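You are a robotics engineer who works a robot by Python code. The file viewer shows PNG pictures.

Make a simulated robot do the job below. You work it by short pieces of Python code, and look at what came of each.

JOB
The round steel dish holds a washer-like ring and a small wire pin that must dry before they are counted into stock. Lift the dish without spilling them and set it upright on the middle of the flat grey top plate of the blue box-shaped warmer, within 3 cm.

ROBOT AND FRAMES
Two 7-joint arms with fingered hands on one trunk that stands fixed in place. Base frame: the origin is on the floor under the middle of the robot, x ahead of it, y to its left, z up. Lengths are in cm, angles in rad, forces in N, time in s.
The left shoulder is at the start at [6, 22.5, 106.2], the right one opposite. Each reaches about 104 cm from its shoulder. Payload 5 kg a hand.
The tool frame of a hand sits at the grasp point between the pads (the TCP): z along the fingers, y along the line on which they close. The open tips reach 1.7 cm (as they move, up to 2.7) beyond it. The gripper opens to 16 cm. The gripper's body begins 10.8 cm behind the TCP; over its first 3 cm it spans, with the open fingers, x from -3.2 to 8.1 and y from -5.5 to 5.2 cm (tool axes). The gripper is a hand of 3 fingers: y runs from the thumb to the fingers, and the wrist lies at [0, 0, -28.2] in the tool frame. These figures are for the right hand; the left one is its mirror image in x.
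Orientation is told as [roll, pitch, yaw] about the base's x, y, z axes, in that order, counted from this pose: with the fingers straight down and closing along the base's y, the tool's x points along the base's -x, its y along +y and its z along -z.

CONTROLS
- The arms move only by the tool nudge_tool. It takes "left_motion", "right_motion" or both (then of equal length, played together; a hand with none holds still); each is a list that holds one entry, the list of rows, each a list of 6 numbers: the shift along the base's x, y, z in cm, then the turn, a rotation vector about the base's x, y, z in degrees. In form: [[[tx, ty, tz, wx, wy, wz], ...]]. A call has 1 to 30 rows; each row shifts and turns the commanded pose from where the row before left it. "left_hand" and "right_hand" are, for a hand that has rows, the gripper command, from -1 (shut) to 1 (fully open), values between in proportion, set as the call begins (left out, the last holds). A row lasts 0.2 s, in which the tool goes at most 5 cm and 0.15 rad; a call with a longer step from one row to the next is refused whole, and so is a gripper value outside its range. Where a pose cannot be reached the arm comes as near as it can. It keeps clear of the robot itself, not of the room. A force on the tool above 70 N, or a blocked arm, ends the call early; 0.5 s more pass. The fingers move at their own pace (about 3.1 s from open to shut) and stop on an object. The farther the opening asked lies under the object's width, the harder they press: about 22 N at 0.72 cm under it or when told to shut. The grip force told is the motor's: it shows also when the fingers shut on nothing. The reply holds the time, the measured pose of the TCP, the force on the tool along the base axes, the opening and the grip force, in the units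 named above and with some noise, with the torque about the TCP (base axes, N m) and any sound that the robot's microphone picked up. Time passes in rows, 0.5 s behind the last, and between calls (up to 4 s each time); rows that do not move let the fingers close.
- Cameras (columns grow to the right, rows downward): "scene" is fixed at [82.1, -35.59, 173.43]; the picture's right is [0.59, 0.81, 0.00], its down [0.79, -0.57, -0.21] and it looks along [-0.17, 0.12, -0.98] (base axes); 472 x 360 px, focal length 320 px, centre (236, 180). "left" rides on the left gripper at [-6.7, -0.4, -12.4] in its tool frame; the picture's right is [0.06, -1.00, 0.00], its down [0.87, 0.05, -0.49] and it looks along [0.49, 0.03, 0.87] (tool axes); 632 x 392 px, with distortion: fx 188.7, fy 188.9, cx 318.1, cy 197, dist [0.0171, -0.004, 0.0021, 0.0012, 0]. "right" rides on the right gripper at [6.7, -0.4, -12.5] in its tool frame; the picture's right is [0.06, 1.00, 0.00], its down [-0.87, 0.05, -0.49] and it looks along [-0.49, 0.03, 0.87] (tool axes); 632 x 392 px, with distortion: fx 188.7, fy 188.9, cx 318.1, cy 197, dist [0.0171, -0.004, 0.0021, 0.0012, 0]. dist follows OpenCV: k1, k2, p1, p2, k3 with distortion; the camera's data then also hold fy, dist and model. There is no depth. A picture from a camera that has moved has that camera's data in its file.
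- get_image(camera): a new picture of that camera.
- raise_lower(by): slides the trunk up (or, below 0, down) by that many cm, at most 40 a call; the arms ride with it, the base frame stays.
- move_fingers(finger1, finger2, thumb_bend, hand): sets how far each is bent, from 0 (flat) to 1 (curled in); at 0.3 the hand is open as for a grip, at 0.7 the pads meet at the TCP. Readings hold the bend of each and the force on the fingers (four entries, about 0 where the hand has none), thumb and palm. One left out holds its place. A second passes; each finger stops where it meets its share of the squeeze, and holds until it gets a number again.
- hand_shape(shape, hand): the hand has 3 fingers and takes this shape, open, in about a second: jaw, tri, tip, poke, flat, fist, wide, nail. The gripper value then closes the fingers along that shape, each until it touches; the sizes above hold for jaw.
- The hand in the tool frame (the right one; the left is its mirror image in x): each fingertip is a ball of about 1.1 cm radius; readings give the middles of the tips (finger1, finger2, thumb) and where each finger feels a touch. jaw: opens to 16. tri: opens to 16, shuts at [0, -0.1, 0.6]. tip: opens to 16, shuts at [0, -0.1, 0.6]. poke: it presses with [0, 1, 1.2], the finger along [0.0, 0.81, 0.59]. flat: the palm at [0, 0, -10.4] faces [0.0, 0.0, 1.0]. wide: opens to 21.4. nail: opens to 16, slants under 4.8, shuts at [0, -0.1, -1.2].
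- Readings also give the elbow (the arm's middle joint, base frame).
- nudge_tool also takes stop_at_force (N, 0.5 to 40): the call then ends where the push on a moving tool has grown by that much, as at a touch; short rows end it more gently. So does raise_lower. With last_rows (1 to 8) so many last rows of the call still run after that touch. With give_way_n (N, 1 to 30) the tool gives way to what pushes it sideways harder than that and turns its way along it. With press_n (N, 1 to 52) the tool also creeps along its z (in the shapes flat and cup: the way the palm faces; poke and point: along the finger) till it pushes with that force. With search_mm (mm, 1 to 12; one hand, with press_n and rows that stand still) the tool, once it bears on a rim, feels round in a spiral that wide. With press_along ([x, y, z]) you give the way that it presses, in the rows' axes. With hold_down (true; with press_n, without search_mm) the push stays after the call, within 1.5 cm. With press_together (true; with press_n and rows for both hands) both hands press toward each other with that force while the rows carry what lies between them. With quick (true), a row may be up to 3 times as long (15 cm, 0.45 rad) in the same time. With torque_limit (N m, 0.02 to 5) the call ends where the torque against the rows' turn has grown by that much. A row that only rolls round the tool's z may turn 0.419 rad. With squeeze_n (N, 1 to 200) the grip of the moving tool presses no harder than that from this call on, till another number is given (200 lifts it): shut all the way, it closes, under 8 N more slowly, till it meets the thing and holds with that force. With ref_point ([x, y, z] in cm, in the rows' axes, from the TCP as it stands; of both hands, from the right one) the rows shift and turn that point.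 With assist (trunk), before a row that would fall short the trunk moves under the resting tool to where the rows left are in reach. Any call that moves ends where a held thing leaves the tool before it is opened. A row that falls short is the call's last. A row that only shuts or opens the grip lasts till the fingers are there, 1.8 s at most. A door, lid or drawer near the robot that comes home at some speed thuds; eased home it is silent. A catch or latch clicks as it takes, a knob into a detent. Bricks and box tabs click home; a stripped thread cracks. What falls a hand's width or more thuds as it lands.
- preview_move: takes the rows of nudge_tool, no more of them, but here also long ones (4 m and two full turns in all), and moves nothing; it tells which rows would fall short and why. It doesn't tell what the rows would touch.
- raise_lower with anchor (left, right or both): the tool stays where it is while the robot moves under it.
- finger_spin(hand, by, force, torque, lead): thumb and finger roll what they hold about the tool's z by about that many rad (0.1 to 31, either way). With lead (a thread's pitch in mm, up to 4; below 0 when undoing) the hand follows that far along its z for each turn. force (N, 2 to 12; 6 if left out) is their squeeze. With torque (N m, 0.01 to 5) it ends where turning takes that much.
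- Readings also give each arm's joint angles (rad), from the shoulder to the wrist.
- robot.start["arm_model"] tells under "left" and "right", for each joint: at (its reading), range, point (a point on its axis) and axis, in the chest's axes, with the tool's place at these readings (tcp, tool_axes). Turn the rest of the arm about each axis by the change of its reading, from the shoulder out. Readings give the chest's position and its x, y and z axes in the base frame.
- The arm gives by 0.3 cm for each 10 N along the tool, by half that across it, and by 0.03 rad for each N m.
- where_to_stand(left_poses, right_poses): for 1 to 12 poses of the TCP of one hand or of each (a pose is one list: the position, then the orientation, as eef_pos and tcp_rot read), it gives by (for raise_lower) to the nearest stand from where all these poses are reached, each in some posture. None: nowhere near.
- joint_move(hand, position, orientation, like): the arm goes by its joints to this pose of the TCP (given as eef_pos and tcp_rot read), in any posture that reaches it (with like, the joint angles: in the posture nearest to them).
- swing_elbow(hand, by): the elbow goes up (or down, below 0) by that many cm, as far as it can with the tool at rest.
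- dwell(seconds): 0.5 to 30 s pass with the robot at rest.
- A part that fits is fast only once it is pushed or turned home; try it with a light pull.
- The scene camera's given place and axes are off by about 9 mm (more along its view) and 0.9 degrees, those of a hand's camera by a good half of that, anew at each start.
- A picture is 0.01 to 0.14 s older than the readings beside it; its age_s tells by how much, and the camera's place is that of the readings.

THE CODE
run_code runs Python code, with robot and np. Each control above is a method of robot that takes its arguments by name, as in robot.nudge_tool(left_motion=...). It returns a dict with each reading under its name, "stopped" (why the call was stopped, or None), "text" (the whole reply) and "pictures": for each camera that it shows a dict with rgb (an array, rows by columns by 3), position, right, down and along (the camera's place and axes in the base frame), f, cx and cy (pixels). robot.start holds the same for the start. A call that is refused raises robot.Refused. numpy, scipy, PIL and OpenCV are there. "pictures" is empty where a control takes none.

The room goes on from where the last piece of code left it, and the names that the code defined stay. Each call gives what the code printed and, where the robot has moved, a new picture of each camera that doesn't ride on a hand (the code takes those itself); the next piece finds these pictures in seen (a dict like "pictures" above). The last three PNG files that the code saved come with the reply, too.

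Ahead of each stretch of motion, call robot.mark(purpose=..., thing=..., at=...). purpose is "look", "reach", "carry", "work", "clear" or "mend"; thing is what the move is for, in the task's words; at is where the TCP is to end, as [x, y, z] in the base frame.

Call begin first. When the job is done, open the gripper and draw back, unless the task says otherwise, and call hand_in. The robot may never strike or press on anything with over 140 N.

Request:
begin()

```text
The code runs in /workdir/runs/start0.
time: 0.0
left_eef_pos: [51.85, 11.82, 101.76]
left_tcp_rot: [-0.001, 0.0, -0.001]
left_wrist_force: [-0.3, -0.8, 0.1]
left_moment: [-0.02, -0.01, 0.0]
left_width: 15.99
left_gripper_force: 0.0
left_shape: jaw
left_bend: [0.3, 0.3, 0.3]
left_finger forces: [0.1, 0.1, 0.0, 0.0, 0.1, 0.0]
left_fingertips: [[-1.49, 9.06, 0.6], [1.48, 9.06, 0.67], [-0.04, -9.2, 0.5]]
left_joint angles: [-0.44, 0.375, -0.077, 1.813, -0.698, 1.302, 1.747]
left_elbow: [22.63, 27.66, 142.64]
right_eef_pos: [49.5, -44.56, 97.21]
right_tcp_rot: [-0.001, 0.001, 0.0]
right_wrist_force: [-0.6, 0.7, 0.2]
right_moment: [0.0, 0.0, 0.02]
right_width: 15.99
right_gripper_force: 0.1
right_shape: jaw
right_bend: [0.3, 0.3, 0.3]
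right_finger forces: [0.0, 0.0, 0.0, 0.1, 0.0, 0.0]
right_fingertips: [[1.5, 8.97, 0.67], [-1.45, 8.97, 0.7], [0.02, -9.23, 0.52]]
right_joint angles: [0.4, 0.223, 0.099, 1.826, -0.75, 1.204, -1.997]
right_elbow: [17.74, -39.74, 140.5]
trunk travel left (down, up): [-45.0, 14.0]
chest position: [-0.02, 0.04, 106.22]
chest axes: [[1.0, 0.0, -0.0001], [0.0, 1.0, 0.0001], [0.0001, -0.0001, 1.0]]
at 0 s; pictures: scene
```

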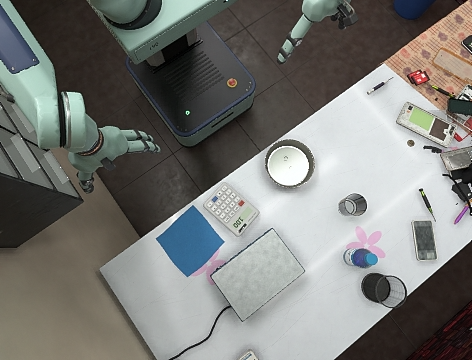

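```python
from PIL import Image
import cv2, json
print(robot.start.keys())
def save(p,name,s=1,box=None):
    im=Image.fromarray(p['rgb'])
    if box: im=im.crop(box)
    if s!=1: im=im.resize((int(im.width*s),int(im.height*s)),Image.BICUBIC)
    im.save(name)
P0={}
for c in ['scene','left','right']:
    r=robot.get_image(camera=c)
    P0[c]=r['pictures'][c]
    print(c,{k:v for k,v in P0[c].items() if k!='rgb'})
save(P0['scene'],'s.png',3)
save(P0['left'],'l.png',2)
save(P0['right'],'r.png',2)
print(robot.start['arm_model'])
```

```text
dict_keys(['stopped', 'text', 'time', 'left_eef_pos', 'left_tcp_rot', 'left_wrist_force', 'left_moment', 'left_width', 'left_gripper_force', 'left_shape', 'left_bend', 'left_finger forces', 'left_fingertips', 'left_joint angles', 'left_elbow', 'right_eef_pos', 'right_tcp_rot', 'right_wrist_force', 'right_moment', 'right_width', 'right_gripper_force', 'right_shape', 'right_bend', 'right_finger forces', 'right_fingertips', 'right_joint angles', 'right_elbow', 'trunk travel left (down, up)', 'chest position', 'chest axes', 'pictures', 'arm_model'])
scene {'position': array([ 82.1 , -35.59, 173.43]), 'right': array([0.5881, 0.8088, 0.    ]), 'down': array([ 0.7908, -0.575 , -0.2099]), 'along': array([-0.1697,  0.1234, -0.9777]), 'f': 320.1, 'cx': 236.0, 'cy': 180.0, 'age_s': 0.026}
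left {'position': array([ 58.54,  11.37, 114.11]), 'right': array([-0.0615, -0.9981,  0.001 ]), 'down': array([-0.869,  0.054,  0.492]), 'along': array([-0.4911,  0.0294, -0.8706]), 'f': 188.7, 'cx': 318.1, 'cy': 197.0, 'fy': 188.9, 'dist': array([ 0.0171, -0.004 ,  0.0021,  0.0012,  0.    ]), 'model': 'radial', 'age_s': 0.044}
right {'position': array([ 42.96, -44.93, 109.53]), 'right': array([-6.120e-02,  9.982e-01, -1.000e-04]), 'down': array([0.8697, 0.0534, 0.4907]), 'along': array([ 0.4898,  0.0299, -0.8714]), 'f': 188.7, 'cx': 318.1, 'cy': 197.0, 'fy': 188.9, 'dist': array([ 0.0171, -0.004 ,  0.0021,  0.0012,  0.    ]), 'model': 'radial', 'age_s': 0.045}
{'left': {'at': [-0.43912, 0.37577, -0.07662, 1.81427, -0.69866, 1.30254, 1.7469], 'range': [[-2.25147, 2.25147], [-1.46608, 2.05949], [-2.56563, 2.56563], [0.03491, 2.56563], [-2.86234, 2.86234], [-2.86234, 2.86234], [-3.00197, 3.00197]], 'point': [[5.99, 16.63, -16.04], [5.99, 22.49, 0.01], [9.99, 24.57, 11.18], [22.73, 27.74, 36.35], [33.46, 22.79, 34.56], [51.88, 11.75, 23.77], [51.88, 11.75, 16.77]], 'axis': [[-0.0001, 0.343, 0.9394], [0.4252, 0.8502, -0.3104], [-0.3321, -0.1725, -0.9273], [0.3594, 0.8858, -0.2935], [-0.7663, 0.4596, 0.4489], [0.1516, 0.8526, 0.5001], [0.0, 0.0001, 1.0]], 'slides': [False, False, False, False, False, False, False], 'tcp': [51.87, 11.75, -4.4], 'tool_axes': [[-1.0, -0.0001, 0.0], [-0.0001, 1.0, -0.0001], [0.0, -0.0001, -1.0]]}, 'right': {'at': [0.39898, 0.22305, 0.09983, 1.82596, -0.75049, 1.20498, -1.99735], 'range': [[-2.25147, 2.25147], [-1.46608, 2.05949], [-2.56563, 2.56563], [0.03491, 2.56563], [-2.86234, 2.86234], [-2.86234, 2.86234], [-3.00197, 3.00197]], 'point': [[5.99, -16.62, -16.03], [5.99, -22.47, 0.01], [8.45, -27.48, 10.7], [17.8, -39.89, 34.44], [29.11, -42.56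, 31.62], [49.57, -44.52, 19.17], [49.57, -44.52, 12.17]], 'axis': [[0.0001, 0.3428, -0.9394], [0.3884, 0.8656, 0.316], [0.2037, -0.415, 0.8867], [0.2969, 0.8892, 0.348], [0.8513, -0.0813, -0.5184], [0.3583, 0.7883, -0.5002], [0.0, -0.0001, -1.0]], 'slides': [False, False, False, False, False, False, False], 'tcp': [49.57, -44.52, -9.01], 'tool_axes': [[-1.0, 0.0, 0.0], [0.0, 1.0, -0.0001], [0.0, -0.0001, -1.0]]}}
at 0 s; pictures: s.png, l.png, r.png
```

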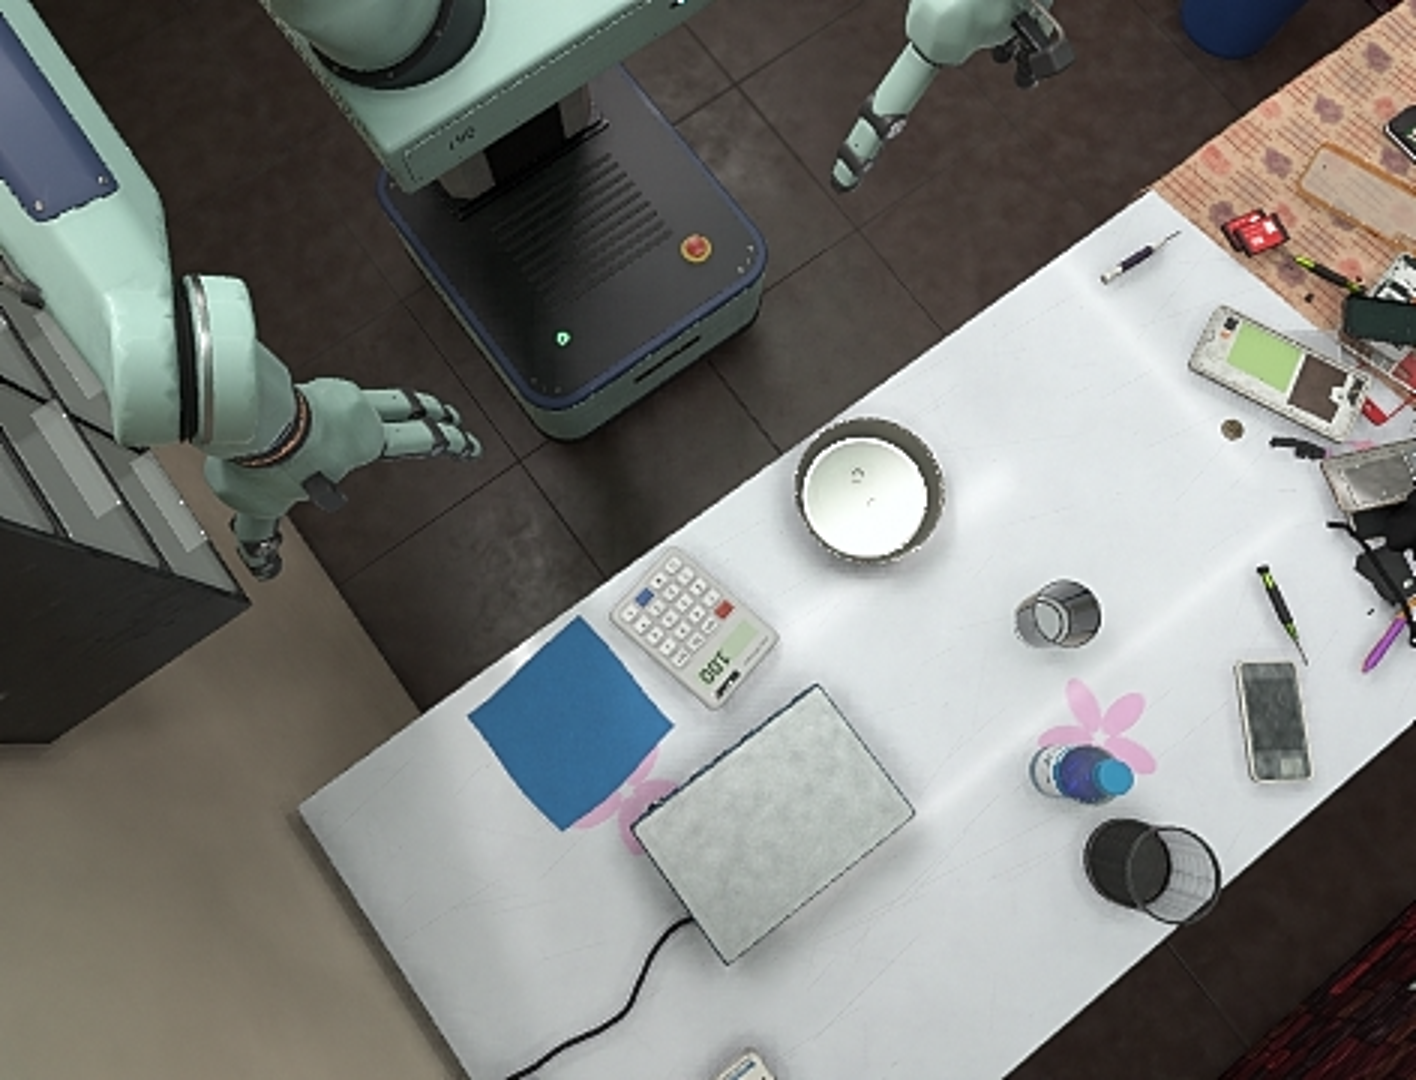

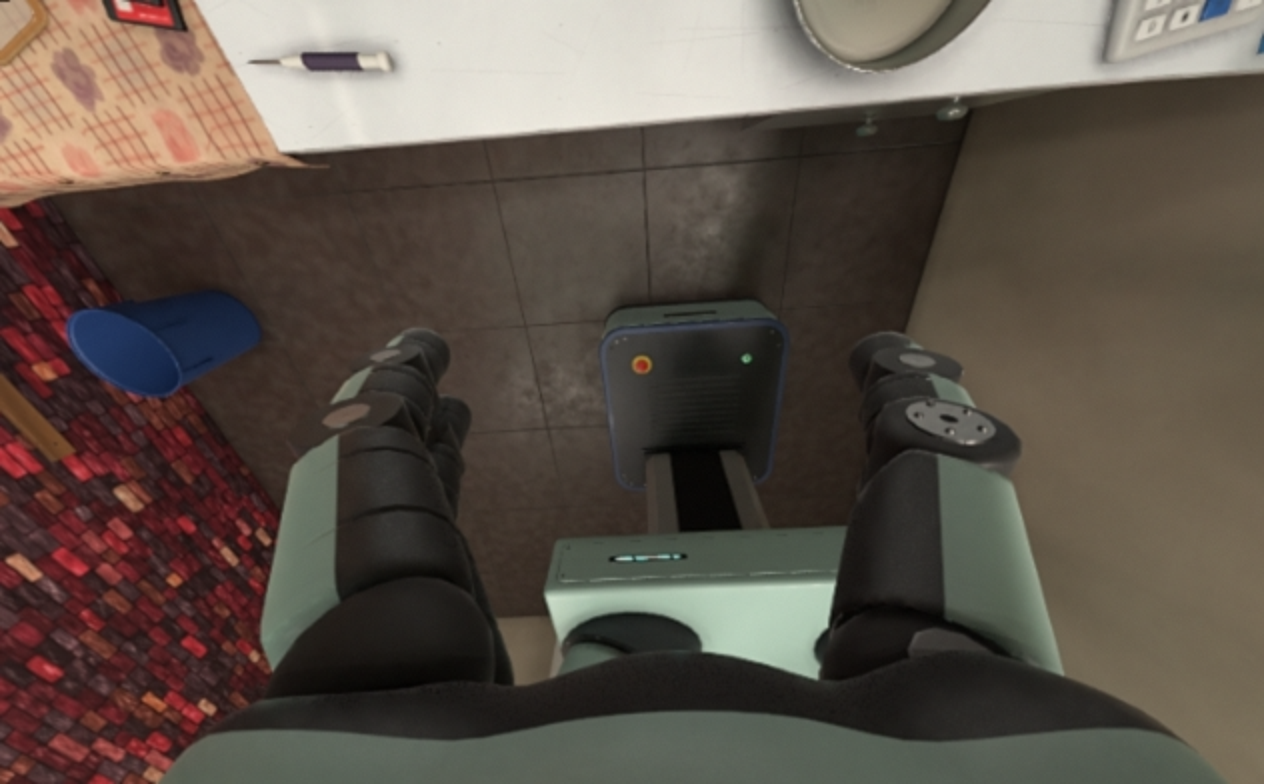

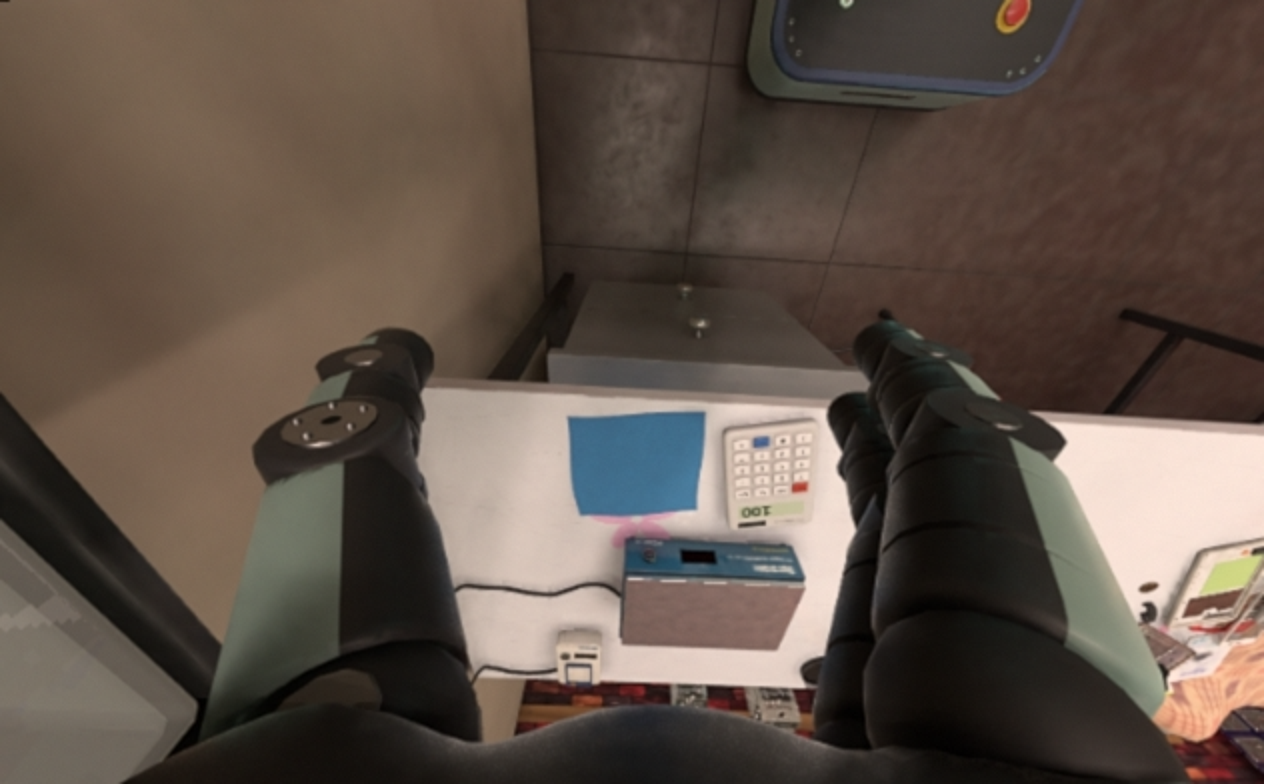

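```python
def ray(p,u,v):
    if 'dist' in p:
        K=np.array([[p['f'],0,p['cx']],[0,p['fy'],p['cy']],[0,0,1]])
        x,y=cv2.undistortPoints(np.array([[[u,v]]],float),K,np.array(p['dist']))[0,0]
    else:
        x,y=(u-p['cx'])/p['f'],(v-p['cy'])/p['f']
    d=x*np.array(p['right'])+y*np.array(p['down'])+np.array(p['along'])
    return np.array(p['position'],float),d/np.linalg.norm(d)
def onz(p,u,v,z):
    o,d=ray(p,u,v); return o+d*(z-o[2])/d[2]
def tri(*obs):
    A=np.zeros((3,3));b=np.zeros(3);R=[ray(*o) for o in obs]
    for o,d in R:
        M=np.eye(3)-np.outer(d,d);A+=M;b+=M@o
    X=np.linalg.solve(A,b)
    return X,[np.linalg.norm(np.cross(X-o,d)) for o,d in R]
def proj(p,X):
    X=np.atleast_2d(X)-np.array(p['position'])
    c=np.stack([X@p['right'],X@p['down'],X@p['along']],1)
    if 'dist' in p:
        K=np.array([[p['f'],0,p['cx']],[0,p['fy'],p['cy']],[0,0,1]])
        return cv2.projectPoints(c,np.zeros(3),np.zeros(3),K,np.array(p['dist']))[0][:,0]
    return c[:,:2]/c[:,2:]*p['f']+[p['cx'],p['cy']]
def avg(c,n=6):
    ims=[]
    for i in range(n):
        p=robot.get_image(camera=c)['pictures'][c]; ims.append(p['rgb'].astype(float))
    p=dict(p); p['rgb']=np.mean(ims,0).round().astype(np.uint8); return p
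for c in P0: P0[c]=avg(c)
save(P0['scene'],'s.png',6,(145,125,325,330))
save(P0['right'],'r.png',8,(270,190,430,350))
save(P0['left'],'l.png',5,(370,0,632,90))
```

```text
at 0 s; pictures: s.png, r.png, l.png
```

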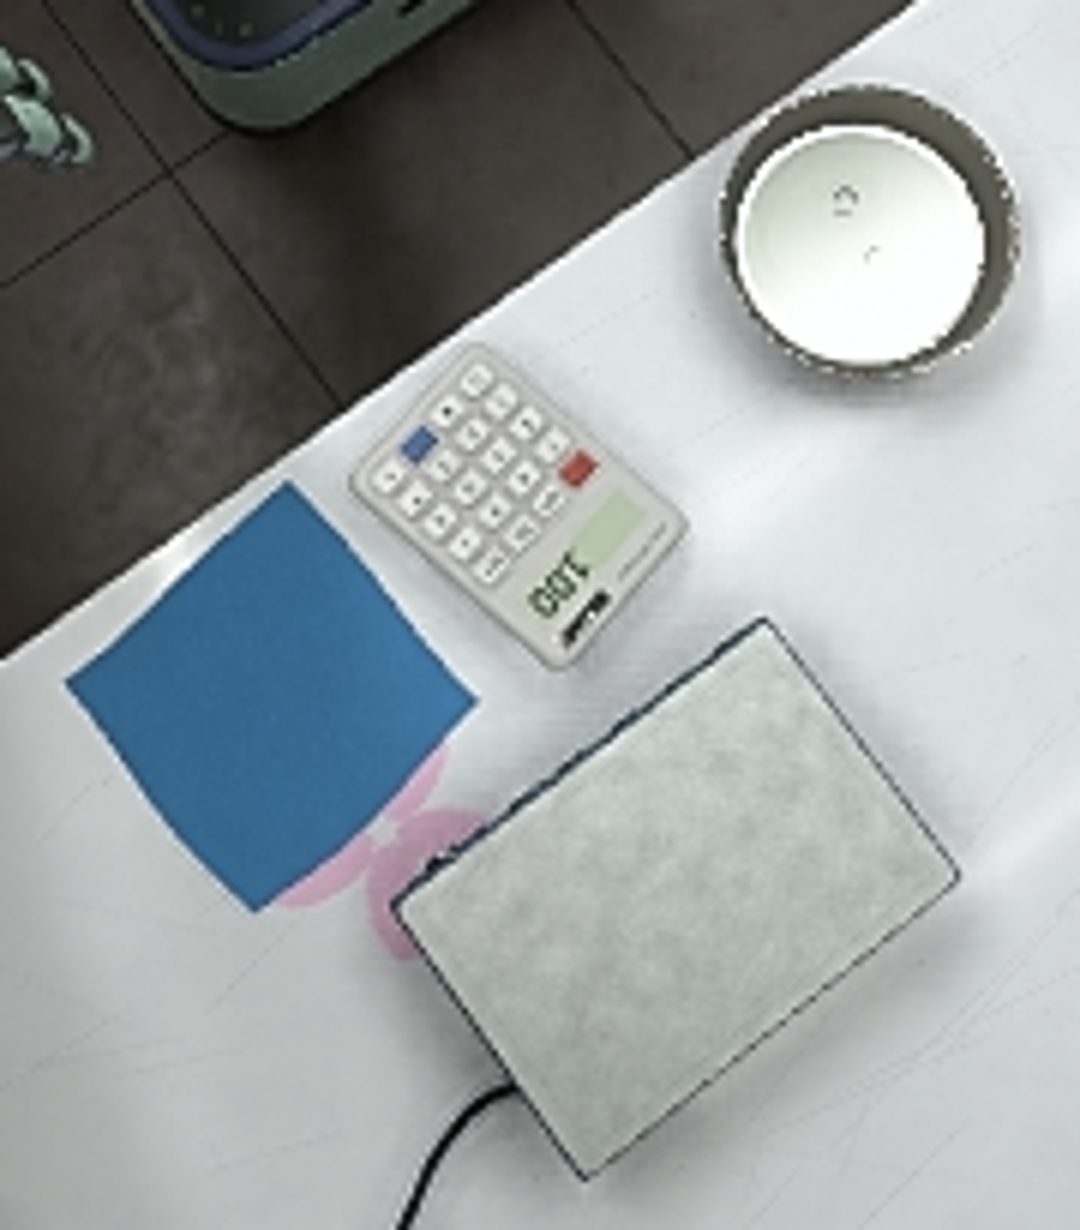

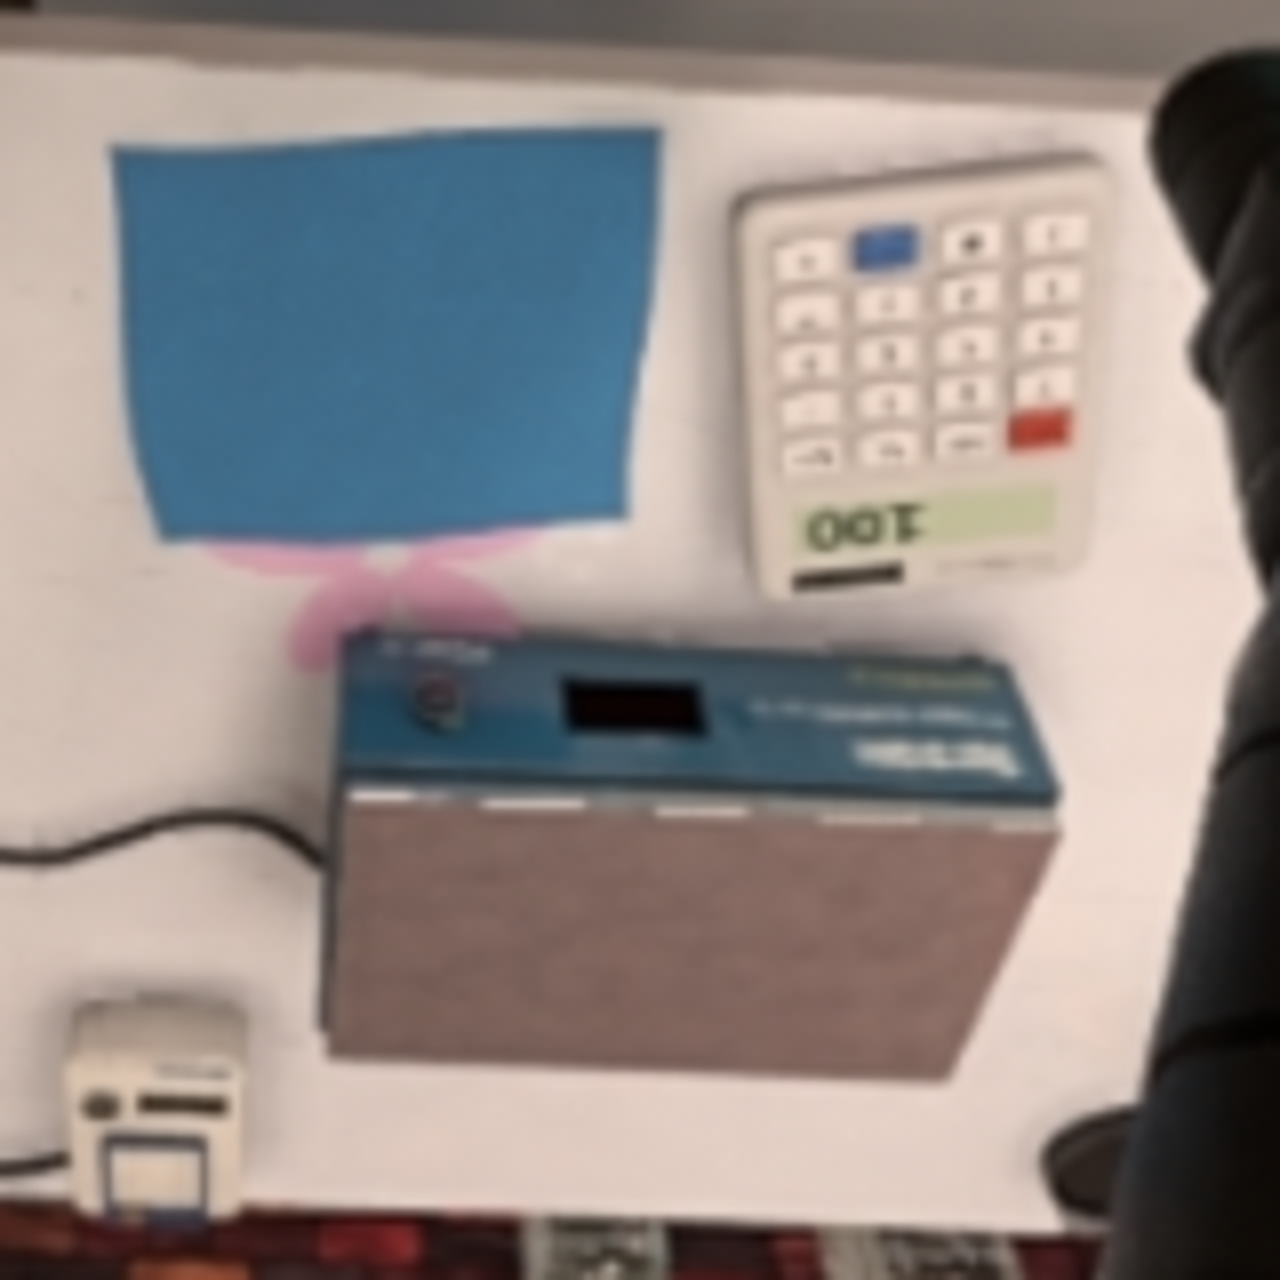

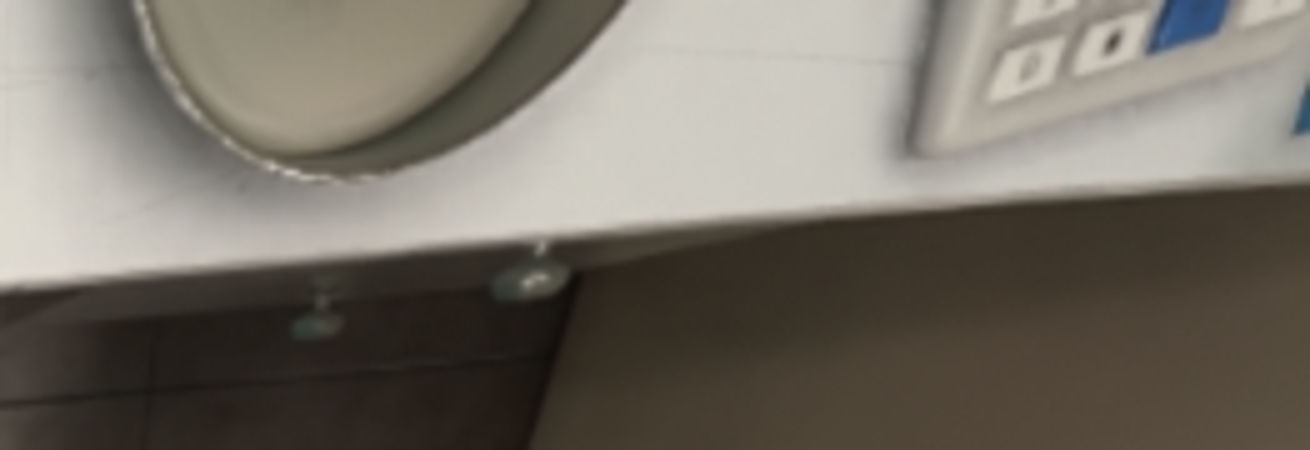

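```python
S=lambda x,y:(P0['scene'],145+x/6,125+y/6)
Rr=lambda x,y:(P0['right'],270+x/8-.5,190+y/8-.5)
L=lambda x,y:(P0['left'],370+x/5-.5,y/5-.5)
for n,o in dict(c1=(S(65,684),Rr(110,146)),c2=(S(288,480),Rr(663,127)),c3=(S(480,701),Rr(628,519)),c4=(S(255,913),Rr(160,541)),
  blue=(S(418,443),Rr(886,247)),red=(S(578,468),Rr(1039,429)),
  blue3=(S(418,443),Rr(886,247),L(1190,22)),dot=(S(448,411),Rr(971,243),L(1114,43)),dotL=(S(448,411),L(1114,43)),
  w1=(S(399,908),Rr(349,800)),w2=(S(763,625),Rr(1062,831)),w3=(S(955,875),Rr(948,1081)),w4=(S(586,1175),Rr(328,1056)),
  tip=((P0['scene'],1181/3,232/3),(P0['left'],248/2-.5,62/2-.5)),
  end=((P0['scene'],1103/3,280/3),(P0['left'],392/2-.5,62/2-.5))).items():
    X,e=tri(*o); print(n,X.round(2),np.round(e,2))
save(P0['scene'],'s.png',14,(255,130,325,200))
```

```text
c1 [ 65.57 -52.3   75.11] [1.18 1.18]
c2 [ 63.49 -37.57  76.32] [1.03 1.03]
c3 [ 78.28 -36.2   75.41] [0.91 0.91]
c4 [ 80.31 -50.95  75.2 ] [1.01 1.01]
blue [ 66.   -31.37  77.54] [0.84 0.84]
red [ 71.8  -25.71  77.62] [0.74 0.74]
blue3 [ 66.4  -31.06  76.66] [1.06 0.84 0.5 ]
dot [ 65.97 -28.92  76.85] [1.02 0.81 0.5 ]
dotL [ 66.1  -29.72  75.86] [0.47 0.47]
w1 [ 84.06 -44.53  81.26] [0.93 0.93]
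w2 [ 83.45 -23.43  81.63] [0.73 0.73]
w3 [ 97.88 -23.13  81.05] [0.71 0.71]
w4 [ 98.5  -44.5   80.76] [0.85 0.85]
tip [67.93 39.5  77.09] [0.28 0.28]
end [67.29 29.04 76.67] [0.32 0.32]
at 0 s; pictures: s.png
```

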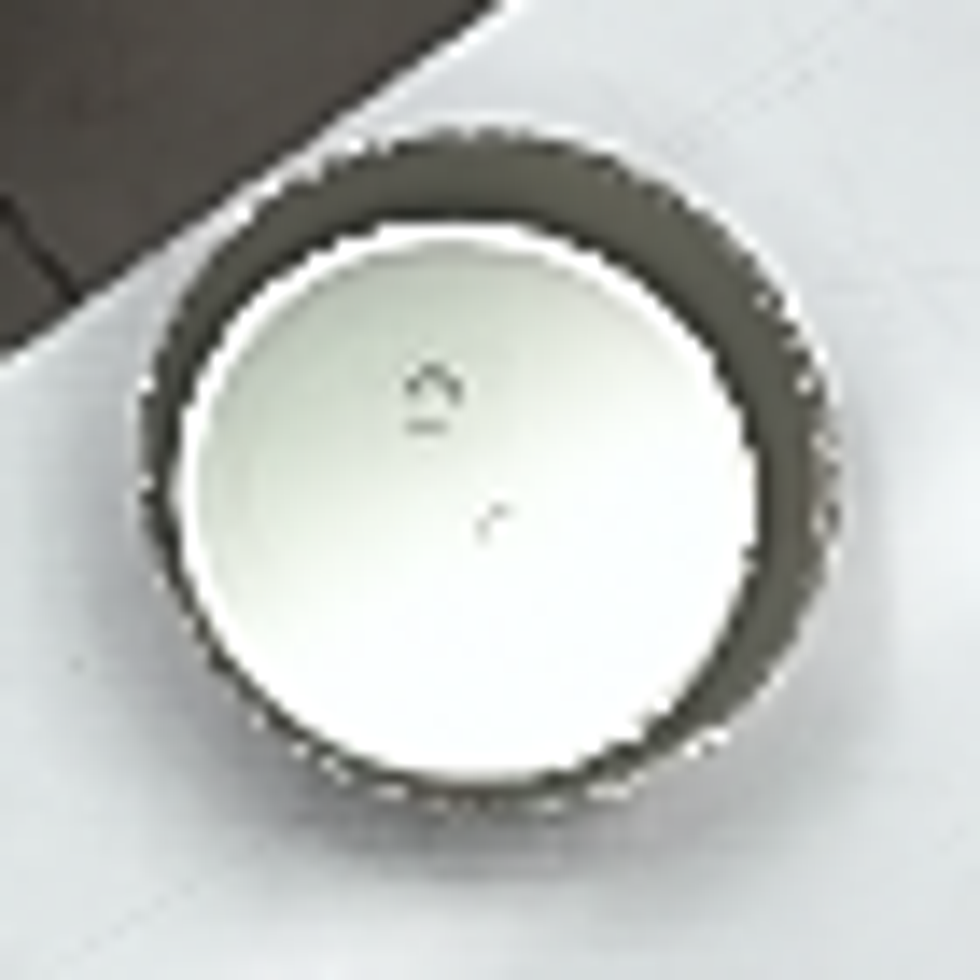

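```python
from scipy.optimize import least_squares
from scipy.spatial.transform import Rotation as Rot
D=lambda x,y:(255+x/14,130+y/14)
rimS=[D(*q) for q in [(490,128),(600,150),(700,208),(790,305),(833,430),(833,520),(800,635),(712,742),(610,793),(500,805),(395,793),(300,755),(210,665),(155,550),(142,460),(150,380),(185,290),(243,212),(350,147)]]
flS=[D(*q) for q in [(450,220),(560,240),(660,300),(735,400),(760,500),(735,620),(665,715),(570,765),(470,780),(350,750),(250,675),(190,570),(176,480),(200,375),(265,285),(350,235)]]
rimL=[L(*q)[1:] for q in [(138,5),(155,50),(187,102),(230,143),(285,171),(345,181),(410,170),(480,135),(550,82),(620,12)]]
for z in [78,79,80,81,82]:
    for nm,p,pts in [('rimS',P0['scene'],rimS),('rimL',P0['left'],rimL),('fl',P0['scene'],flS)]:
        zz=z if nm!='fl' else z-4
        Q=np.array([onz(p,*q,zz) for q in pts])[:,:2]
        r=least_squares(lambda a:np.linalg.norm(Q-a[:2],axis=1)-a[2],[*Q.mean(0),7])
        print(zz,nm,r.x.round(2),np.std(r.fun).round(3))
for h in ['left','right']:
    e=np.array(robot.start[h+'_eef_pos']); T=np.array(robot.start[h+'_fingertips'])*[-1,1,-1]+e
    print(h,T,proj(P0['scene'],T))
im=Image.new('RGB',(1500,600))
im.paste(Image.fromarray(P0['scene']['rgb']).crop((60,115,170,205)).resize((733,600),Image.BICUBIC),(0,0))
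im.paste(Image.fromarray(P0['scene']['rgb']).crop((260,0,370,90)).resize((733,600),Image.BICUBIC),(750,0))
im.save('s.png')
```

```text
78 rimS [70.99 -6.96  7.73] 0.069
78 rimL [72.13 -7.02  7.79] 0.035
74 fl [70.84 -6.64  6.65] 0.055
79 rimS [71.1  -7.26  7.65] 0.069
79 rimL [71.76 -6.51  7.57] 0.034
75 fl [70.95 -6.93  6.59] 0.055
80 rimS [71.22 -7.56  7.57] 0.068
80 rimL [71.38 -6.    7.36] 0.033
76 fl [71.06 -7.22  6.52] 0.054
81 rimS [71.33 -7.86  7.48] 0.067
81 rimL [71.   -5.49  7.14] 0.032
77 fl [71.18 -7.51  6.45] 0.053
82 rimS [71.45 -8.16  7.4 ] 0.067
82 rimL [70.63 -4.98  6.93] 0.031
78 fl [71.29 -7.8   6.39] 0.053
left [[ 53.34  20.88 101.16]
 [ 50.37  20.88 101.09]
 [ 51.89   2.62 101.26]] [[347.57567937  24.64240127]
 [340.07715142  16.72021278]
 [288.30434548  57.72724043]]
right [[ 48.   -35.59  96.54]
 [ 50.95 -35.59  96.51]
 [ 49.48 -53.79  96.69]] [[156.71165647 137.19301003]
 [163.14683057 146.24484643]
 [ 97.42898471 183.17502887]]
at 0 s; pictures: s.png
```

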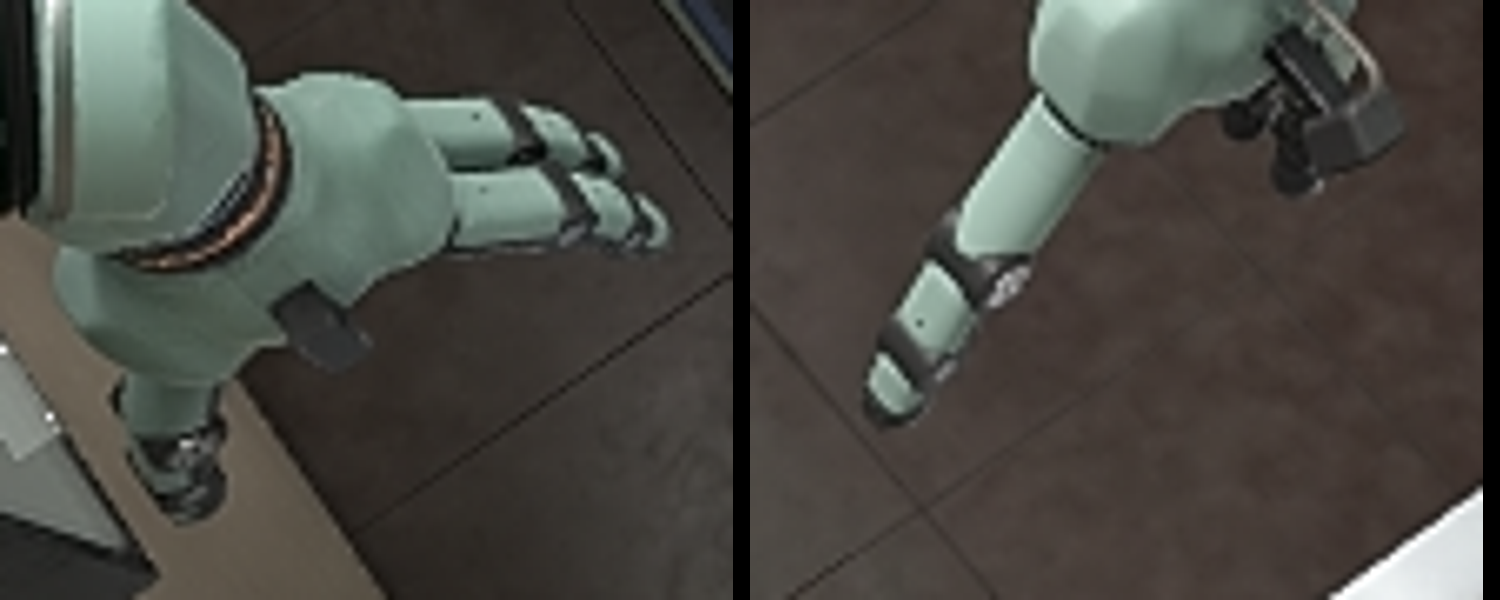

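```python
def adj(p,a):
    q=dict(p); R=Rot.from_rotvec(a[3:6]).as_matrix()
    q['position']=np.array(p['position'])+a[:3]
    for k in ['right','down','along']: q[k]=R@np.array(p[k])
    return q
known=[([48.,-35.59,96.54],(150.0,138.7)),([50.95,-35.59,96.51],(156.7,148.9)),([49.48,-53.79,96.69],(88.8,188.5)),
 ([51.89,2.62,101.26],(281.4,59.7)),([53.34,20.88,101.16],(341.4,25.5)),([50.37,20.88,101.09],(333.9,17.3))]
s_=lambda x,y:('scene',145+x/6,125+y/6)
r_=lambda x,y:('right',270+x/8-.5,190+y/8-.5)
l_=lambda x,y:('left',370+x/5-.5,y/5-.5)
s3=lambda x,y:('scene',x/3,y/3)
l2=lambda x,y:('left',x/2-.5,y/2-.5)
r2=lambda x,y:('right',x/2-.5,y/2-.5)
obs=dict(c1=(s_(65,684),r_(110,146)),c2=(s_(288,480),r_(663,127)),c3=(s_(480,701),r_(628,519)),c4=(s_(255,913),r_(160,541)),
  red=(s_(578,468),r_(1039,429)),
  blue3=(s_(418,443),r_(886,247),l_(1190,22)),dot=(s_(448,411),r_(971,243),l_(1114,43)),
  w1=(s_(399,908),r_(349,800)),w2=(s_(763,625),r_(1062,831)),w3=(s_(955,875),r_(948,1081)),w4=(s_(586,1175),r_(328,1056)),
  tip=(s3(1181,232),l2(248,62)),end=(s3(1103,280),l2(392,62)),
  estop=(s3(696,246),l2(641,365),r2(1017,12)),led=(s3(563,339),l2(747,358),r2(846,2)),
  coin=(s3(1232,429),r2(1149,587)))
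names=list(obs); cams=['scene','left','right']
X0=np.array([tri(*[(P0[c],u,v) for c,u,v in obs[n]])[0] for n in names])
def circ_res(p,pts,c):
    Q=np.array([onz(p,*q,c[2]) for q in pts])[:,:2]
    return np.linalg.norm(Q-c[:2],axis=1)-c[3]
def res(x):
    C={c:adj(P0[c],x[6*i:6*i+6]) for i,c in enumerate(cams)}
    X=x[22:].reshape(-1,3); r=[]
    for i,c in enumerate(cams):
        k=1 if c=='scene' else .6
        r+=list(x[6*i:6*i+3]/(.6*k))+list(x[6*i+3:6*i+6]/(.01*k))
    for Xk,uv in known: r+=list((proj(C['scene'],Xk)[0]-uv)/1.0)
    for n,Xi in zip(names,X):
        for c,u,v in obs[n]: r+=list((proj(C[c],Xi)[0]-[u,v])/.5)
    r+=list(circ_res(C['scene'],rimS,x[18:22])/.2)+list(circ_res(C['left'],rimL,x[18:22])/.15)
    r+=list((X[:4,2]-X[:4,2].mean())/.2)+list((X[7:11,2]-X[7:11,2].mean())/.1)
    return np.array(r)
sol=least_squares(res,np.r_[np.zeros(18),71,-7,79,7.5,X0.ravel()],loss='soft_l1')
x=sol.x; print(x[:18].reshape(3,6).round(3)); print('rim',x[18:22].round(2), 'rms',np.sqrt(np.mean(sol.fun**2)))
for n,Xi in zip(names,x[22:].reshape(-1,3)): print(n,Xi.round(2))
C0={c:adj(P0[c],x[6*i:6*i+6]) for i,c in enumerate(cams)}
print('warmer mid',x[22:].reshape(-1,3)[7:11].mean(0))
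for z in [75,75.5,76,76.5]:
    Q=np.array([onz(C0['scene'],*q,z) for q in flS])[:,:2]
    print(z,least_squares(lambda a:np.linalg.norm(Q-a[:2],axis=1)-a[2],[*Q.mean(0),7]).x.round(2))
for n,q,z in [('ring',D(433,398),76),('pin',D(492,520),76),('glass',(1045/3,620/3),75.5),('bottle',(1060/3,770/3),75.5),('cup',(1127/3,862/3),75.5),('edge',(800/3,445/3),75.5)]:
    print(n,onz(C0['scene'],*q,z).round(1))
```

```text
[[-0.775  0.825 -0.588  0.009 -0.011 -0.01 ]
 [ 0.227  0.783  0.434  0.002  0.01  -0.001]
 [-0.141 -0.317  0.045 -0.002 -0.006  0.003]]
rim [71.7  -5.71 79.17  7.61] rms 0.5075576663111628
c1 [ 65.73 -51.48  75.03]
c2 [ 64.02 -36.61  75.13]
c3 [ 78.77 -35.39  75.02]
c4 [ 80.49 -50.2   75.17]
red [ 72.49 -24.61  76.75]
blue3 [ 66.64 -30.29  76.4 ]
dot [ 66.23 -28.14  76.59]
w1 [ 84.3  -43.83  81.18]
w2 [ 84.13 -22.45  81.19]
w3 [ 98.36 -22.39  81.11]
w4 [ 98.52 -43.84  81.1 ]
tip [68.65 43.15 74.32]
end [67.79 31.28 74.96]
estop [15.89 13.91 25.18]
led [ 16.25 -13.63  24.82]
coin [89.3  31.36 74.71]
warmer mid [ 91.32700303 -33.12586665  81.14740783]
75 [71.59 -5.28  6.56]
75.5 [71.64 -5.43  6.53]
76 [71.69 -5.58  6.49]
76.5 [71.74 -5.73  6.46]
ring [69.5 -4.8 76. ]
pin [72.5 -5.5 76. ]
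glass [92.8  1.3 75.5]
bottle [105.1  -7.3  75.5]
cup [115.6  -7.8  75.5]
edge [63.2 -7.5 75.5]
at 0 s; pictures: none, as the robot has not moved
```

```python
tc=dict(P0['right']); tc.update(position=np.array([6.7,-.4,-12.5]),right=np.array([.0612,.9982,0]),down=np.array([-.8697,.0534,-.4907]),along=np.array([-.4898,.0299,.8714]))
def onx(p,u,v,xx):
    o,d=ray(p,u,v); return o+d*(xx-o[0])/d[0]
for n,q,xx in [('th j2',(330,423),1.2),('th j3',(362,357),1.1),('th j1',(330,695),1.3),('th tip',(400,358),0),('f j2',(995,418),2.6),('f j3',(928,350),2.5),('f tip',(885,350),1.5)]:
    print(n,onx(tc,q[0]/2,q[1]/2,xx).round(2))
print(proj(tc,np.array([[1.5,9,.65],[-1.5,9,.65],[0,-9.2,.5]]))*2)
save(P0['right'],'r.png',5,(90,150,250,392))
save(P0['right'],'r2.png',5,(400,140,600,392))
R0=np.diag([-1.,1,-1])
for pit in [15,20,25,30,35]:
  for yaw in [0,-7]:
    print(pit,yaw,robot.where_to_stand(right_poses=[[71.7,-5.7,78,0,-np.radians(pit),np.radians(yaw+15)],[91.8,-33.1,84.3,0,-np.radians(pit),np.radians(yaw)],[91.8,-33.1,88,0,-np.radians(pit),np.radians(yaw)]]))
```

```text
th j2 [ 1.2  -7.41 -4.9 ]
th j3 [ 1.1  -9.11 -1.01]
th j1 [  1.3   -3.62 -10.34]
th tip [ 0.   -9.41  1.34]
f j2 [ 2.6   7.77 -5.39]
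f j3 [ 2.5   9.28 -1.08]
f tip [1.5  9.69 1.36]
[[877.63178773 356.27518059]
 [850.51428677 422.76114356]
 [393.42114154 367.29293849]]
15 0 {'stopped': None, 'text': 'by: None', 'by': None, 'pictures': {}}
15 -7 {'stopped': None, 'text': 'by: None', 'by': None, 'pictures': {}}
20 0 {'stopped': None, 'text': 'by: None', 'by': None, 'pictures': {}}
20 -7 {'stopped': None, 'text': 'by: None', 'by': None, 'pictures': {}}
25 0 {'stopped': None, 'text': 'by: None', 'by': None, 'pictures': {}}
25 -7 {'stopped': None, 'text': 'by: None', 'by': None, 'pictures': {}}
30 0 {'stopped': None, 'text': 'by: None', 'by': None, 'pictures': {}}
30 -7 {'stopped': None, 'text': 'by: None', 'by': None, 'pictures': {}}
35 0 {'stopped': None, 'text': 'by: 0.0', 'by': 0.0, 'pictures': {}}
35 -7 {'stopped': None, 'text': 'by: 0.0', 'by': 0.0, 'pictures': {}}
at 0 s; pictures: scene, r.png, r2.png
```

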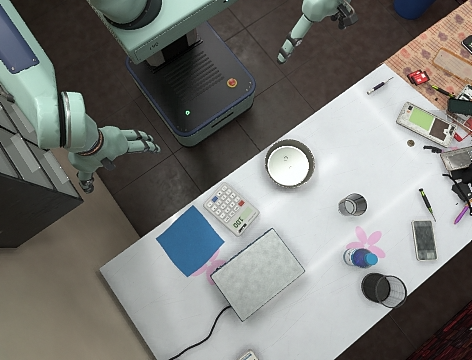

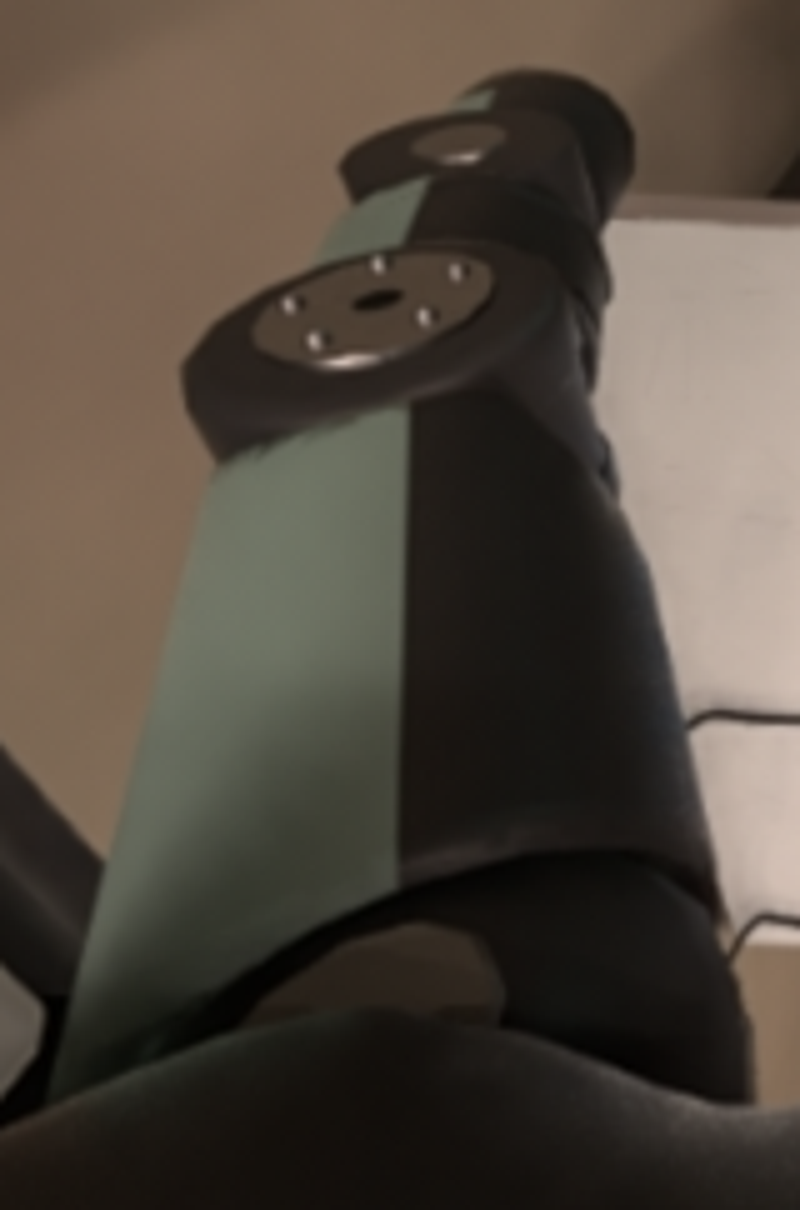

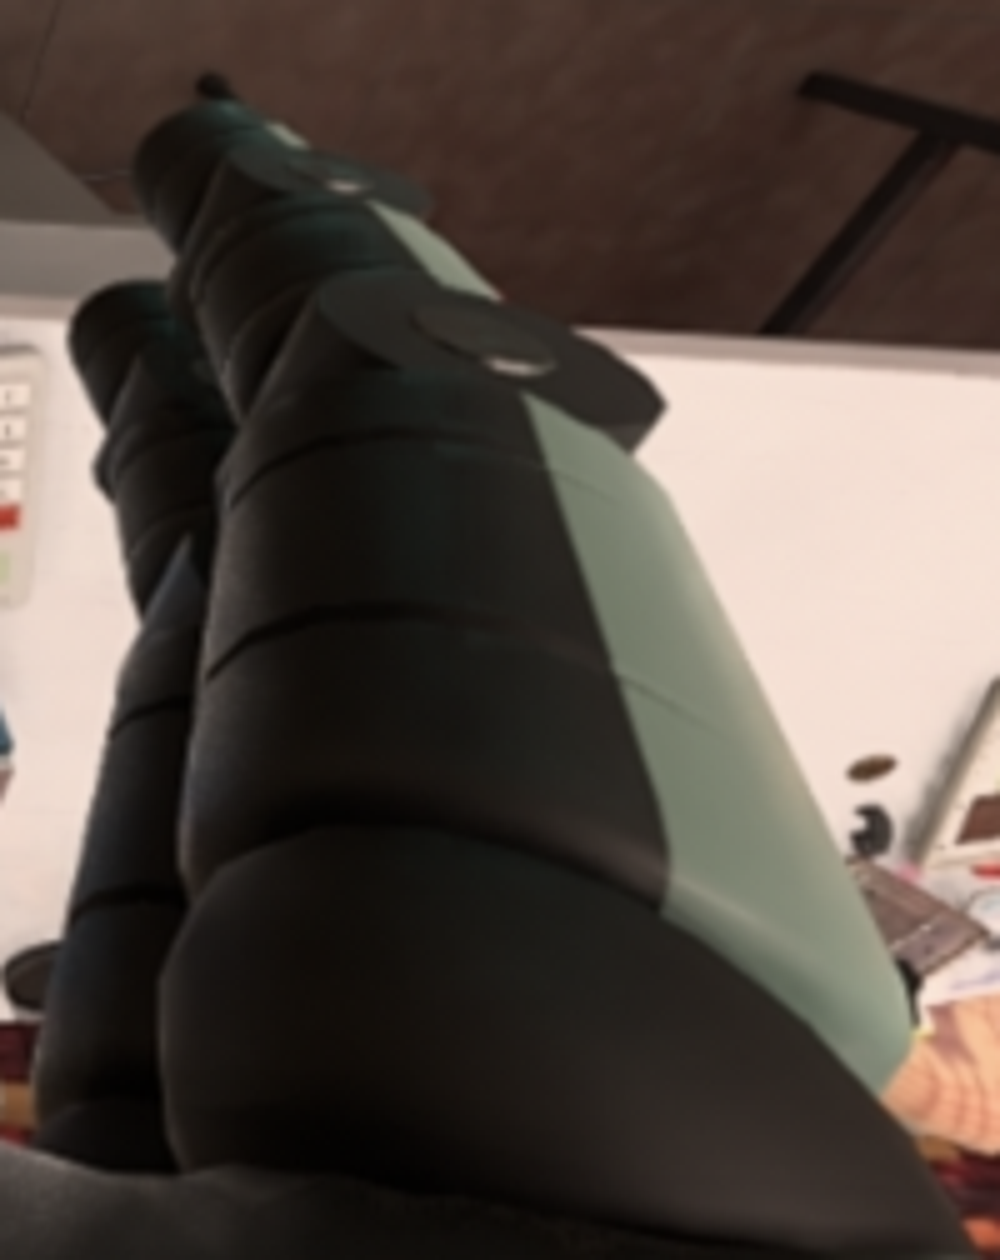

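```python
def Rof(rpy): return Rot.from_euler('xyz',rpy)
def zt(rpy): return Rof(rpy).as_matrix()@R0[:,2]
def mj(t): return 10*t**3-15*t**4+6*t**5
def ease(t): return .5-.5*np.cos(np.pi*t)
def bez(ctrl,s):
    c=np.array(ctrl,float)
    while len(c)>1: c=c[:-1]*(1-s)+c[1:]*s
    return c[0]
def path(ctrl,r0,r1,n,prof=ease,rs=lambda s:s):
    ss=np.linspace(0,1,400); Pp=np.array([bez(ctrl,s) for s in ss])
    d=np.r_[0,np.cumsum(np.linalg.norm(np.diff(Pp,axis=0),axis=1))]; d/=d[-1]
    u=prof(np.linspace(0,1,n+1)); pts=np.array([np.interp(u,d,Pp[:,k]) for k in range(3)]).T
    Rs=[Rof(np.array(r0)+(np.array(r1)-np.array(r0))*rs(a)) for a in u]
    return [[*map(float,pts[i+1]-pts[i]),*map(float,np.degrees((Rs[i+1]*Rs[i].inv()).as_rotvec()))] for i in range(n)]
rG=np.radians([0,-35,18]); rP=np.radians([0,-35,-5])
rimC=np.array([71.7,-5.7,79.15]); G=rimC+.7*zt(rG); PRE=G-9*zt(rG)
p0=np.array(robot.start['right_eef_pos'])
A=path([p0,[55,-28,97],PRE-8*zt(rG),PRE],[0,0,0],rG,16)
print(G,PRE,np.linalg.norm(np.array(A)[:,:3],axis=1).max())
B=path([PRE,G],rG,rG,6)
W=np.array([91.3,-33.1,81.15]); PL=W+[0,0,4.15]+.7*zt(rP)
Cc=path([G,G+[0,0,14],PL+[-5,7,7],PL+[0,0,2]],rG,rP,20)
for rows in [A,A+B,A+B[:0]+[[*(G-PRE),0,0,0]]+path([G,G+[0,0,14],PL+[-5,7,7],PL],rG,rP,12)]:
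    print(robot.preview_move(right_motion=[[list(map(float,r)) for r in rows]])['text'])
```

```text
[72.08185253 -5.57592859 78.57659357] [67.17232006 -7.17113239 85.94896197] 4.322902197195954
every row is in reach
right fingertips at the last pose, as now bent (base frame): [[63.7, 1.2, 84.5], [66.0, 1.9, 86.2], [70.4, -15.8, 85.5]]
every row is in reach
right fingertips at the last pose, as now bent (base frame): [[68.6, 2.8, 77.1], [70.9, 3.5, 78.8], [75.3, -14.2, 78.1]]
every row is in reach
right fingertips at the last pose, as now bent (base frame): [[91.7, -24.1, 83.3], [94.2, -24.3, 85.0], [91.2, -42.3, 84.3]]
at 0 s; pictures: scene
```

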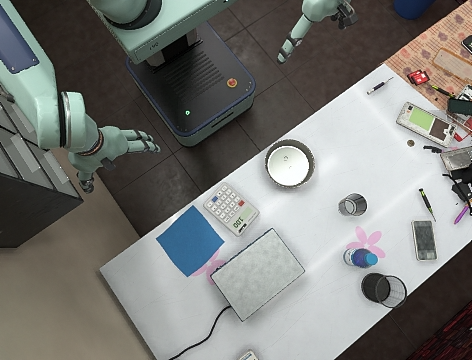

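```python
robot.mark(purpose='reach',thing='round steel dish',at=[float(v) for v in G])
r=robot.hand_shape(shape='wide',hand='right'); print(r['right_width'],r['right_fingertips'],r['right_eef_pos'])
r=robot.nudge_tool(right_motion=[A],right_hand=0.85); print(r['text'])
P1=avg('right',5); S1=avg('scene',3)
save(P1,'r.png',2); save(P1,'r2.png',6,(230,80,420,260))
print({k:v for k,v in P1.items() if k!='rgb'})
```

```text
21.23 [[1.48, 11.83, -1.06], [-1.5, 11.72, -1.09], [0.02, -12.02, -1.64]] [49.5, -44.57, 97.21]
time: 4.6
left_eef_pos: [51.87, 11.82, 101.74]
left_tcp_rot: [-0.001, 0.0, -0.001]
left_wrist_force: [0.5, -0.4, 0.1]
left_moment: [0.04, 0.01, -0.01]
left_width: 15.99
left_gripper_force: 0.1
left_shape: jaw
left_bend: [0.3, 0.3, 0.3]
left_finger forces: [0.1, 0.0, 0.0, 0.0, 0.0, 0.0]
left_fingertips: [[-1.49, 9.06, 0.6], [1.48, 9.06, 0.67], [-0.04, -9.2, 0.5]]
left_joint angles: [-0.44, 0.375, -0.077, 1.813, -0.698, 1.302, 1.747]
left_elbow: [22.63, 27.66, 142.64]
right_eef_pos: [67.26, -7.07, 85.76]
right_tcp_rot: [0.001, -0.61, 0.31]
right_wrist_force: [-0.1, -0.3, -0.4]
right_moment: [-0.01, 0.01, 0.0]
right_width: 19.85
right_gripper_force: 0.2
right_shape: wide
right_bend: [0.15, 0.15, 0.0]
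right_finger forces: [0.0, 0.0, 0.0, 0.1, 0.0, 0.0]
right_fingertips: [[1.46, 10.98, -0.62], [-1.54, 11.03, -0.61], [0.01, -11.11, -0.82]]
right_joint angles: [-0.278, 0.672, -0.059, 2.011, -2.007, 0.255, 0.084]
right_elbow: [33.02, -25.63, 135.85]
right joints allow a turn about the tool's z of: [4.363, -4.014]
trunk travel left (down, up): [-45.0, 14.0]
chest position: [-0.01, 0.04, 106.2]
chest axes: [[1.0, 0.0, -0.0002], [0.0, 1.0, 0.0001], [0.0002, -0.0001, 1.0]]
{'position': array([ 55.56, -11.42,  92.24]), 'right': array([-0.3552,  0.9342, -0.035 ]), 'down': array([0.3939, 0.1836, 0.9007]), 'along': array([ 0.8478,  0.3061, -0.4331]), 'f': 188.7, 'cx': 318.1, 'cy': 197.0, 'fy': 188.9, 'dist': array([ 0.0171, -0.004 ,  0.0021,  0.0012,  0.    ]), 'model': 'radial', 'age_s': 0.054}
at 5 s; pictures: scene, r.png, r2.png
```

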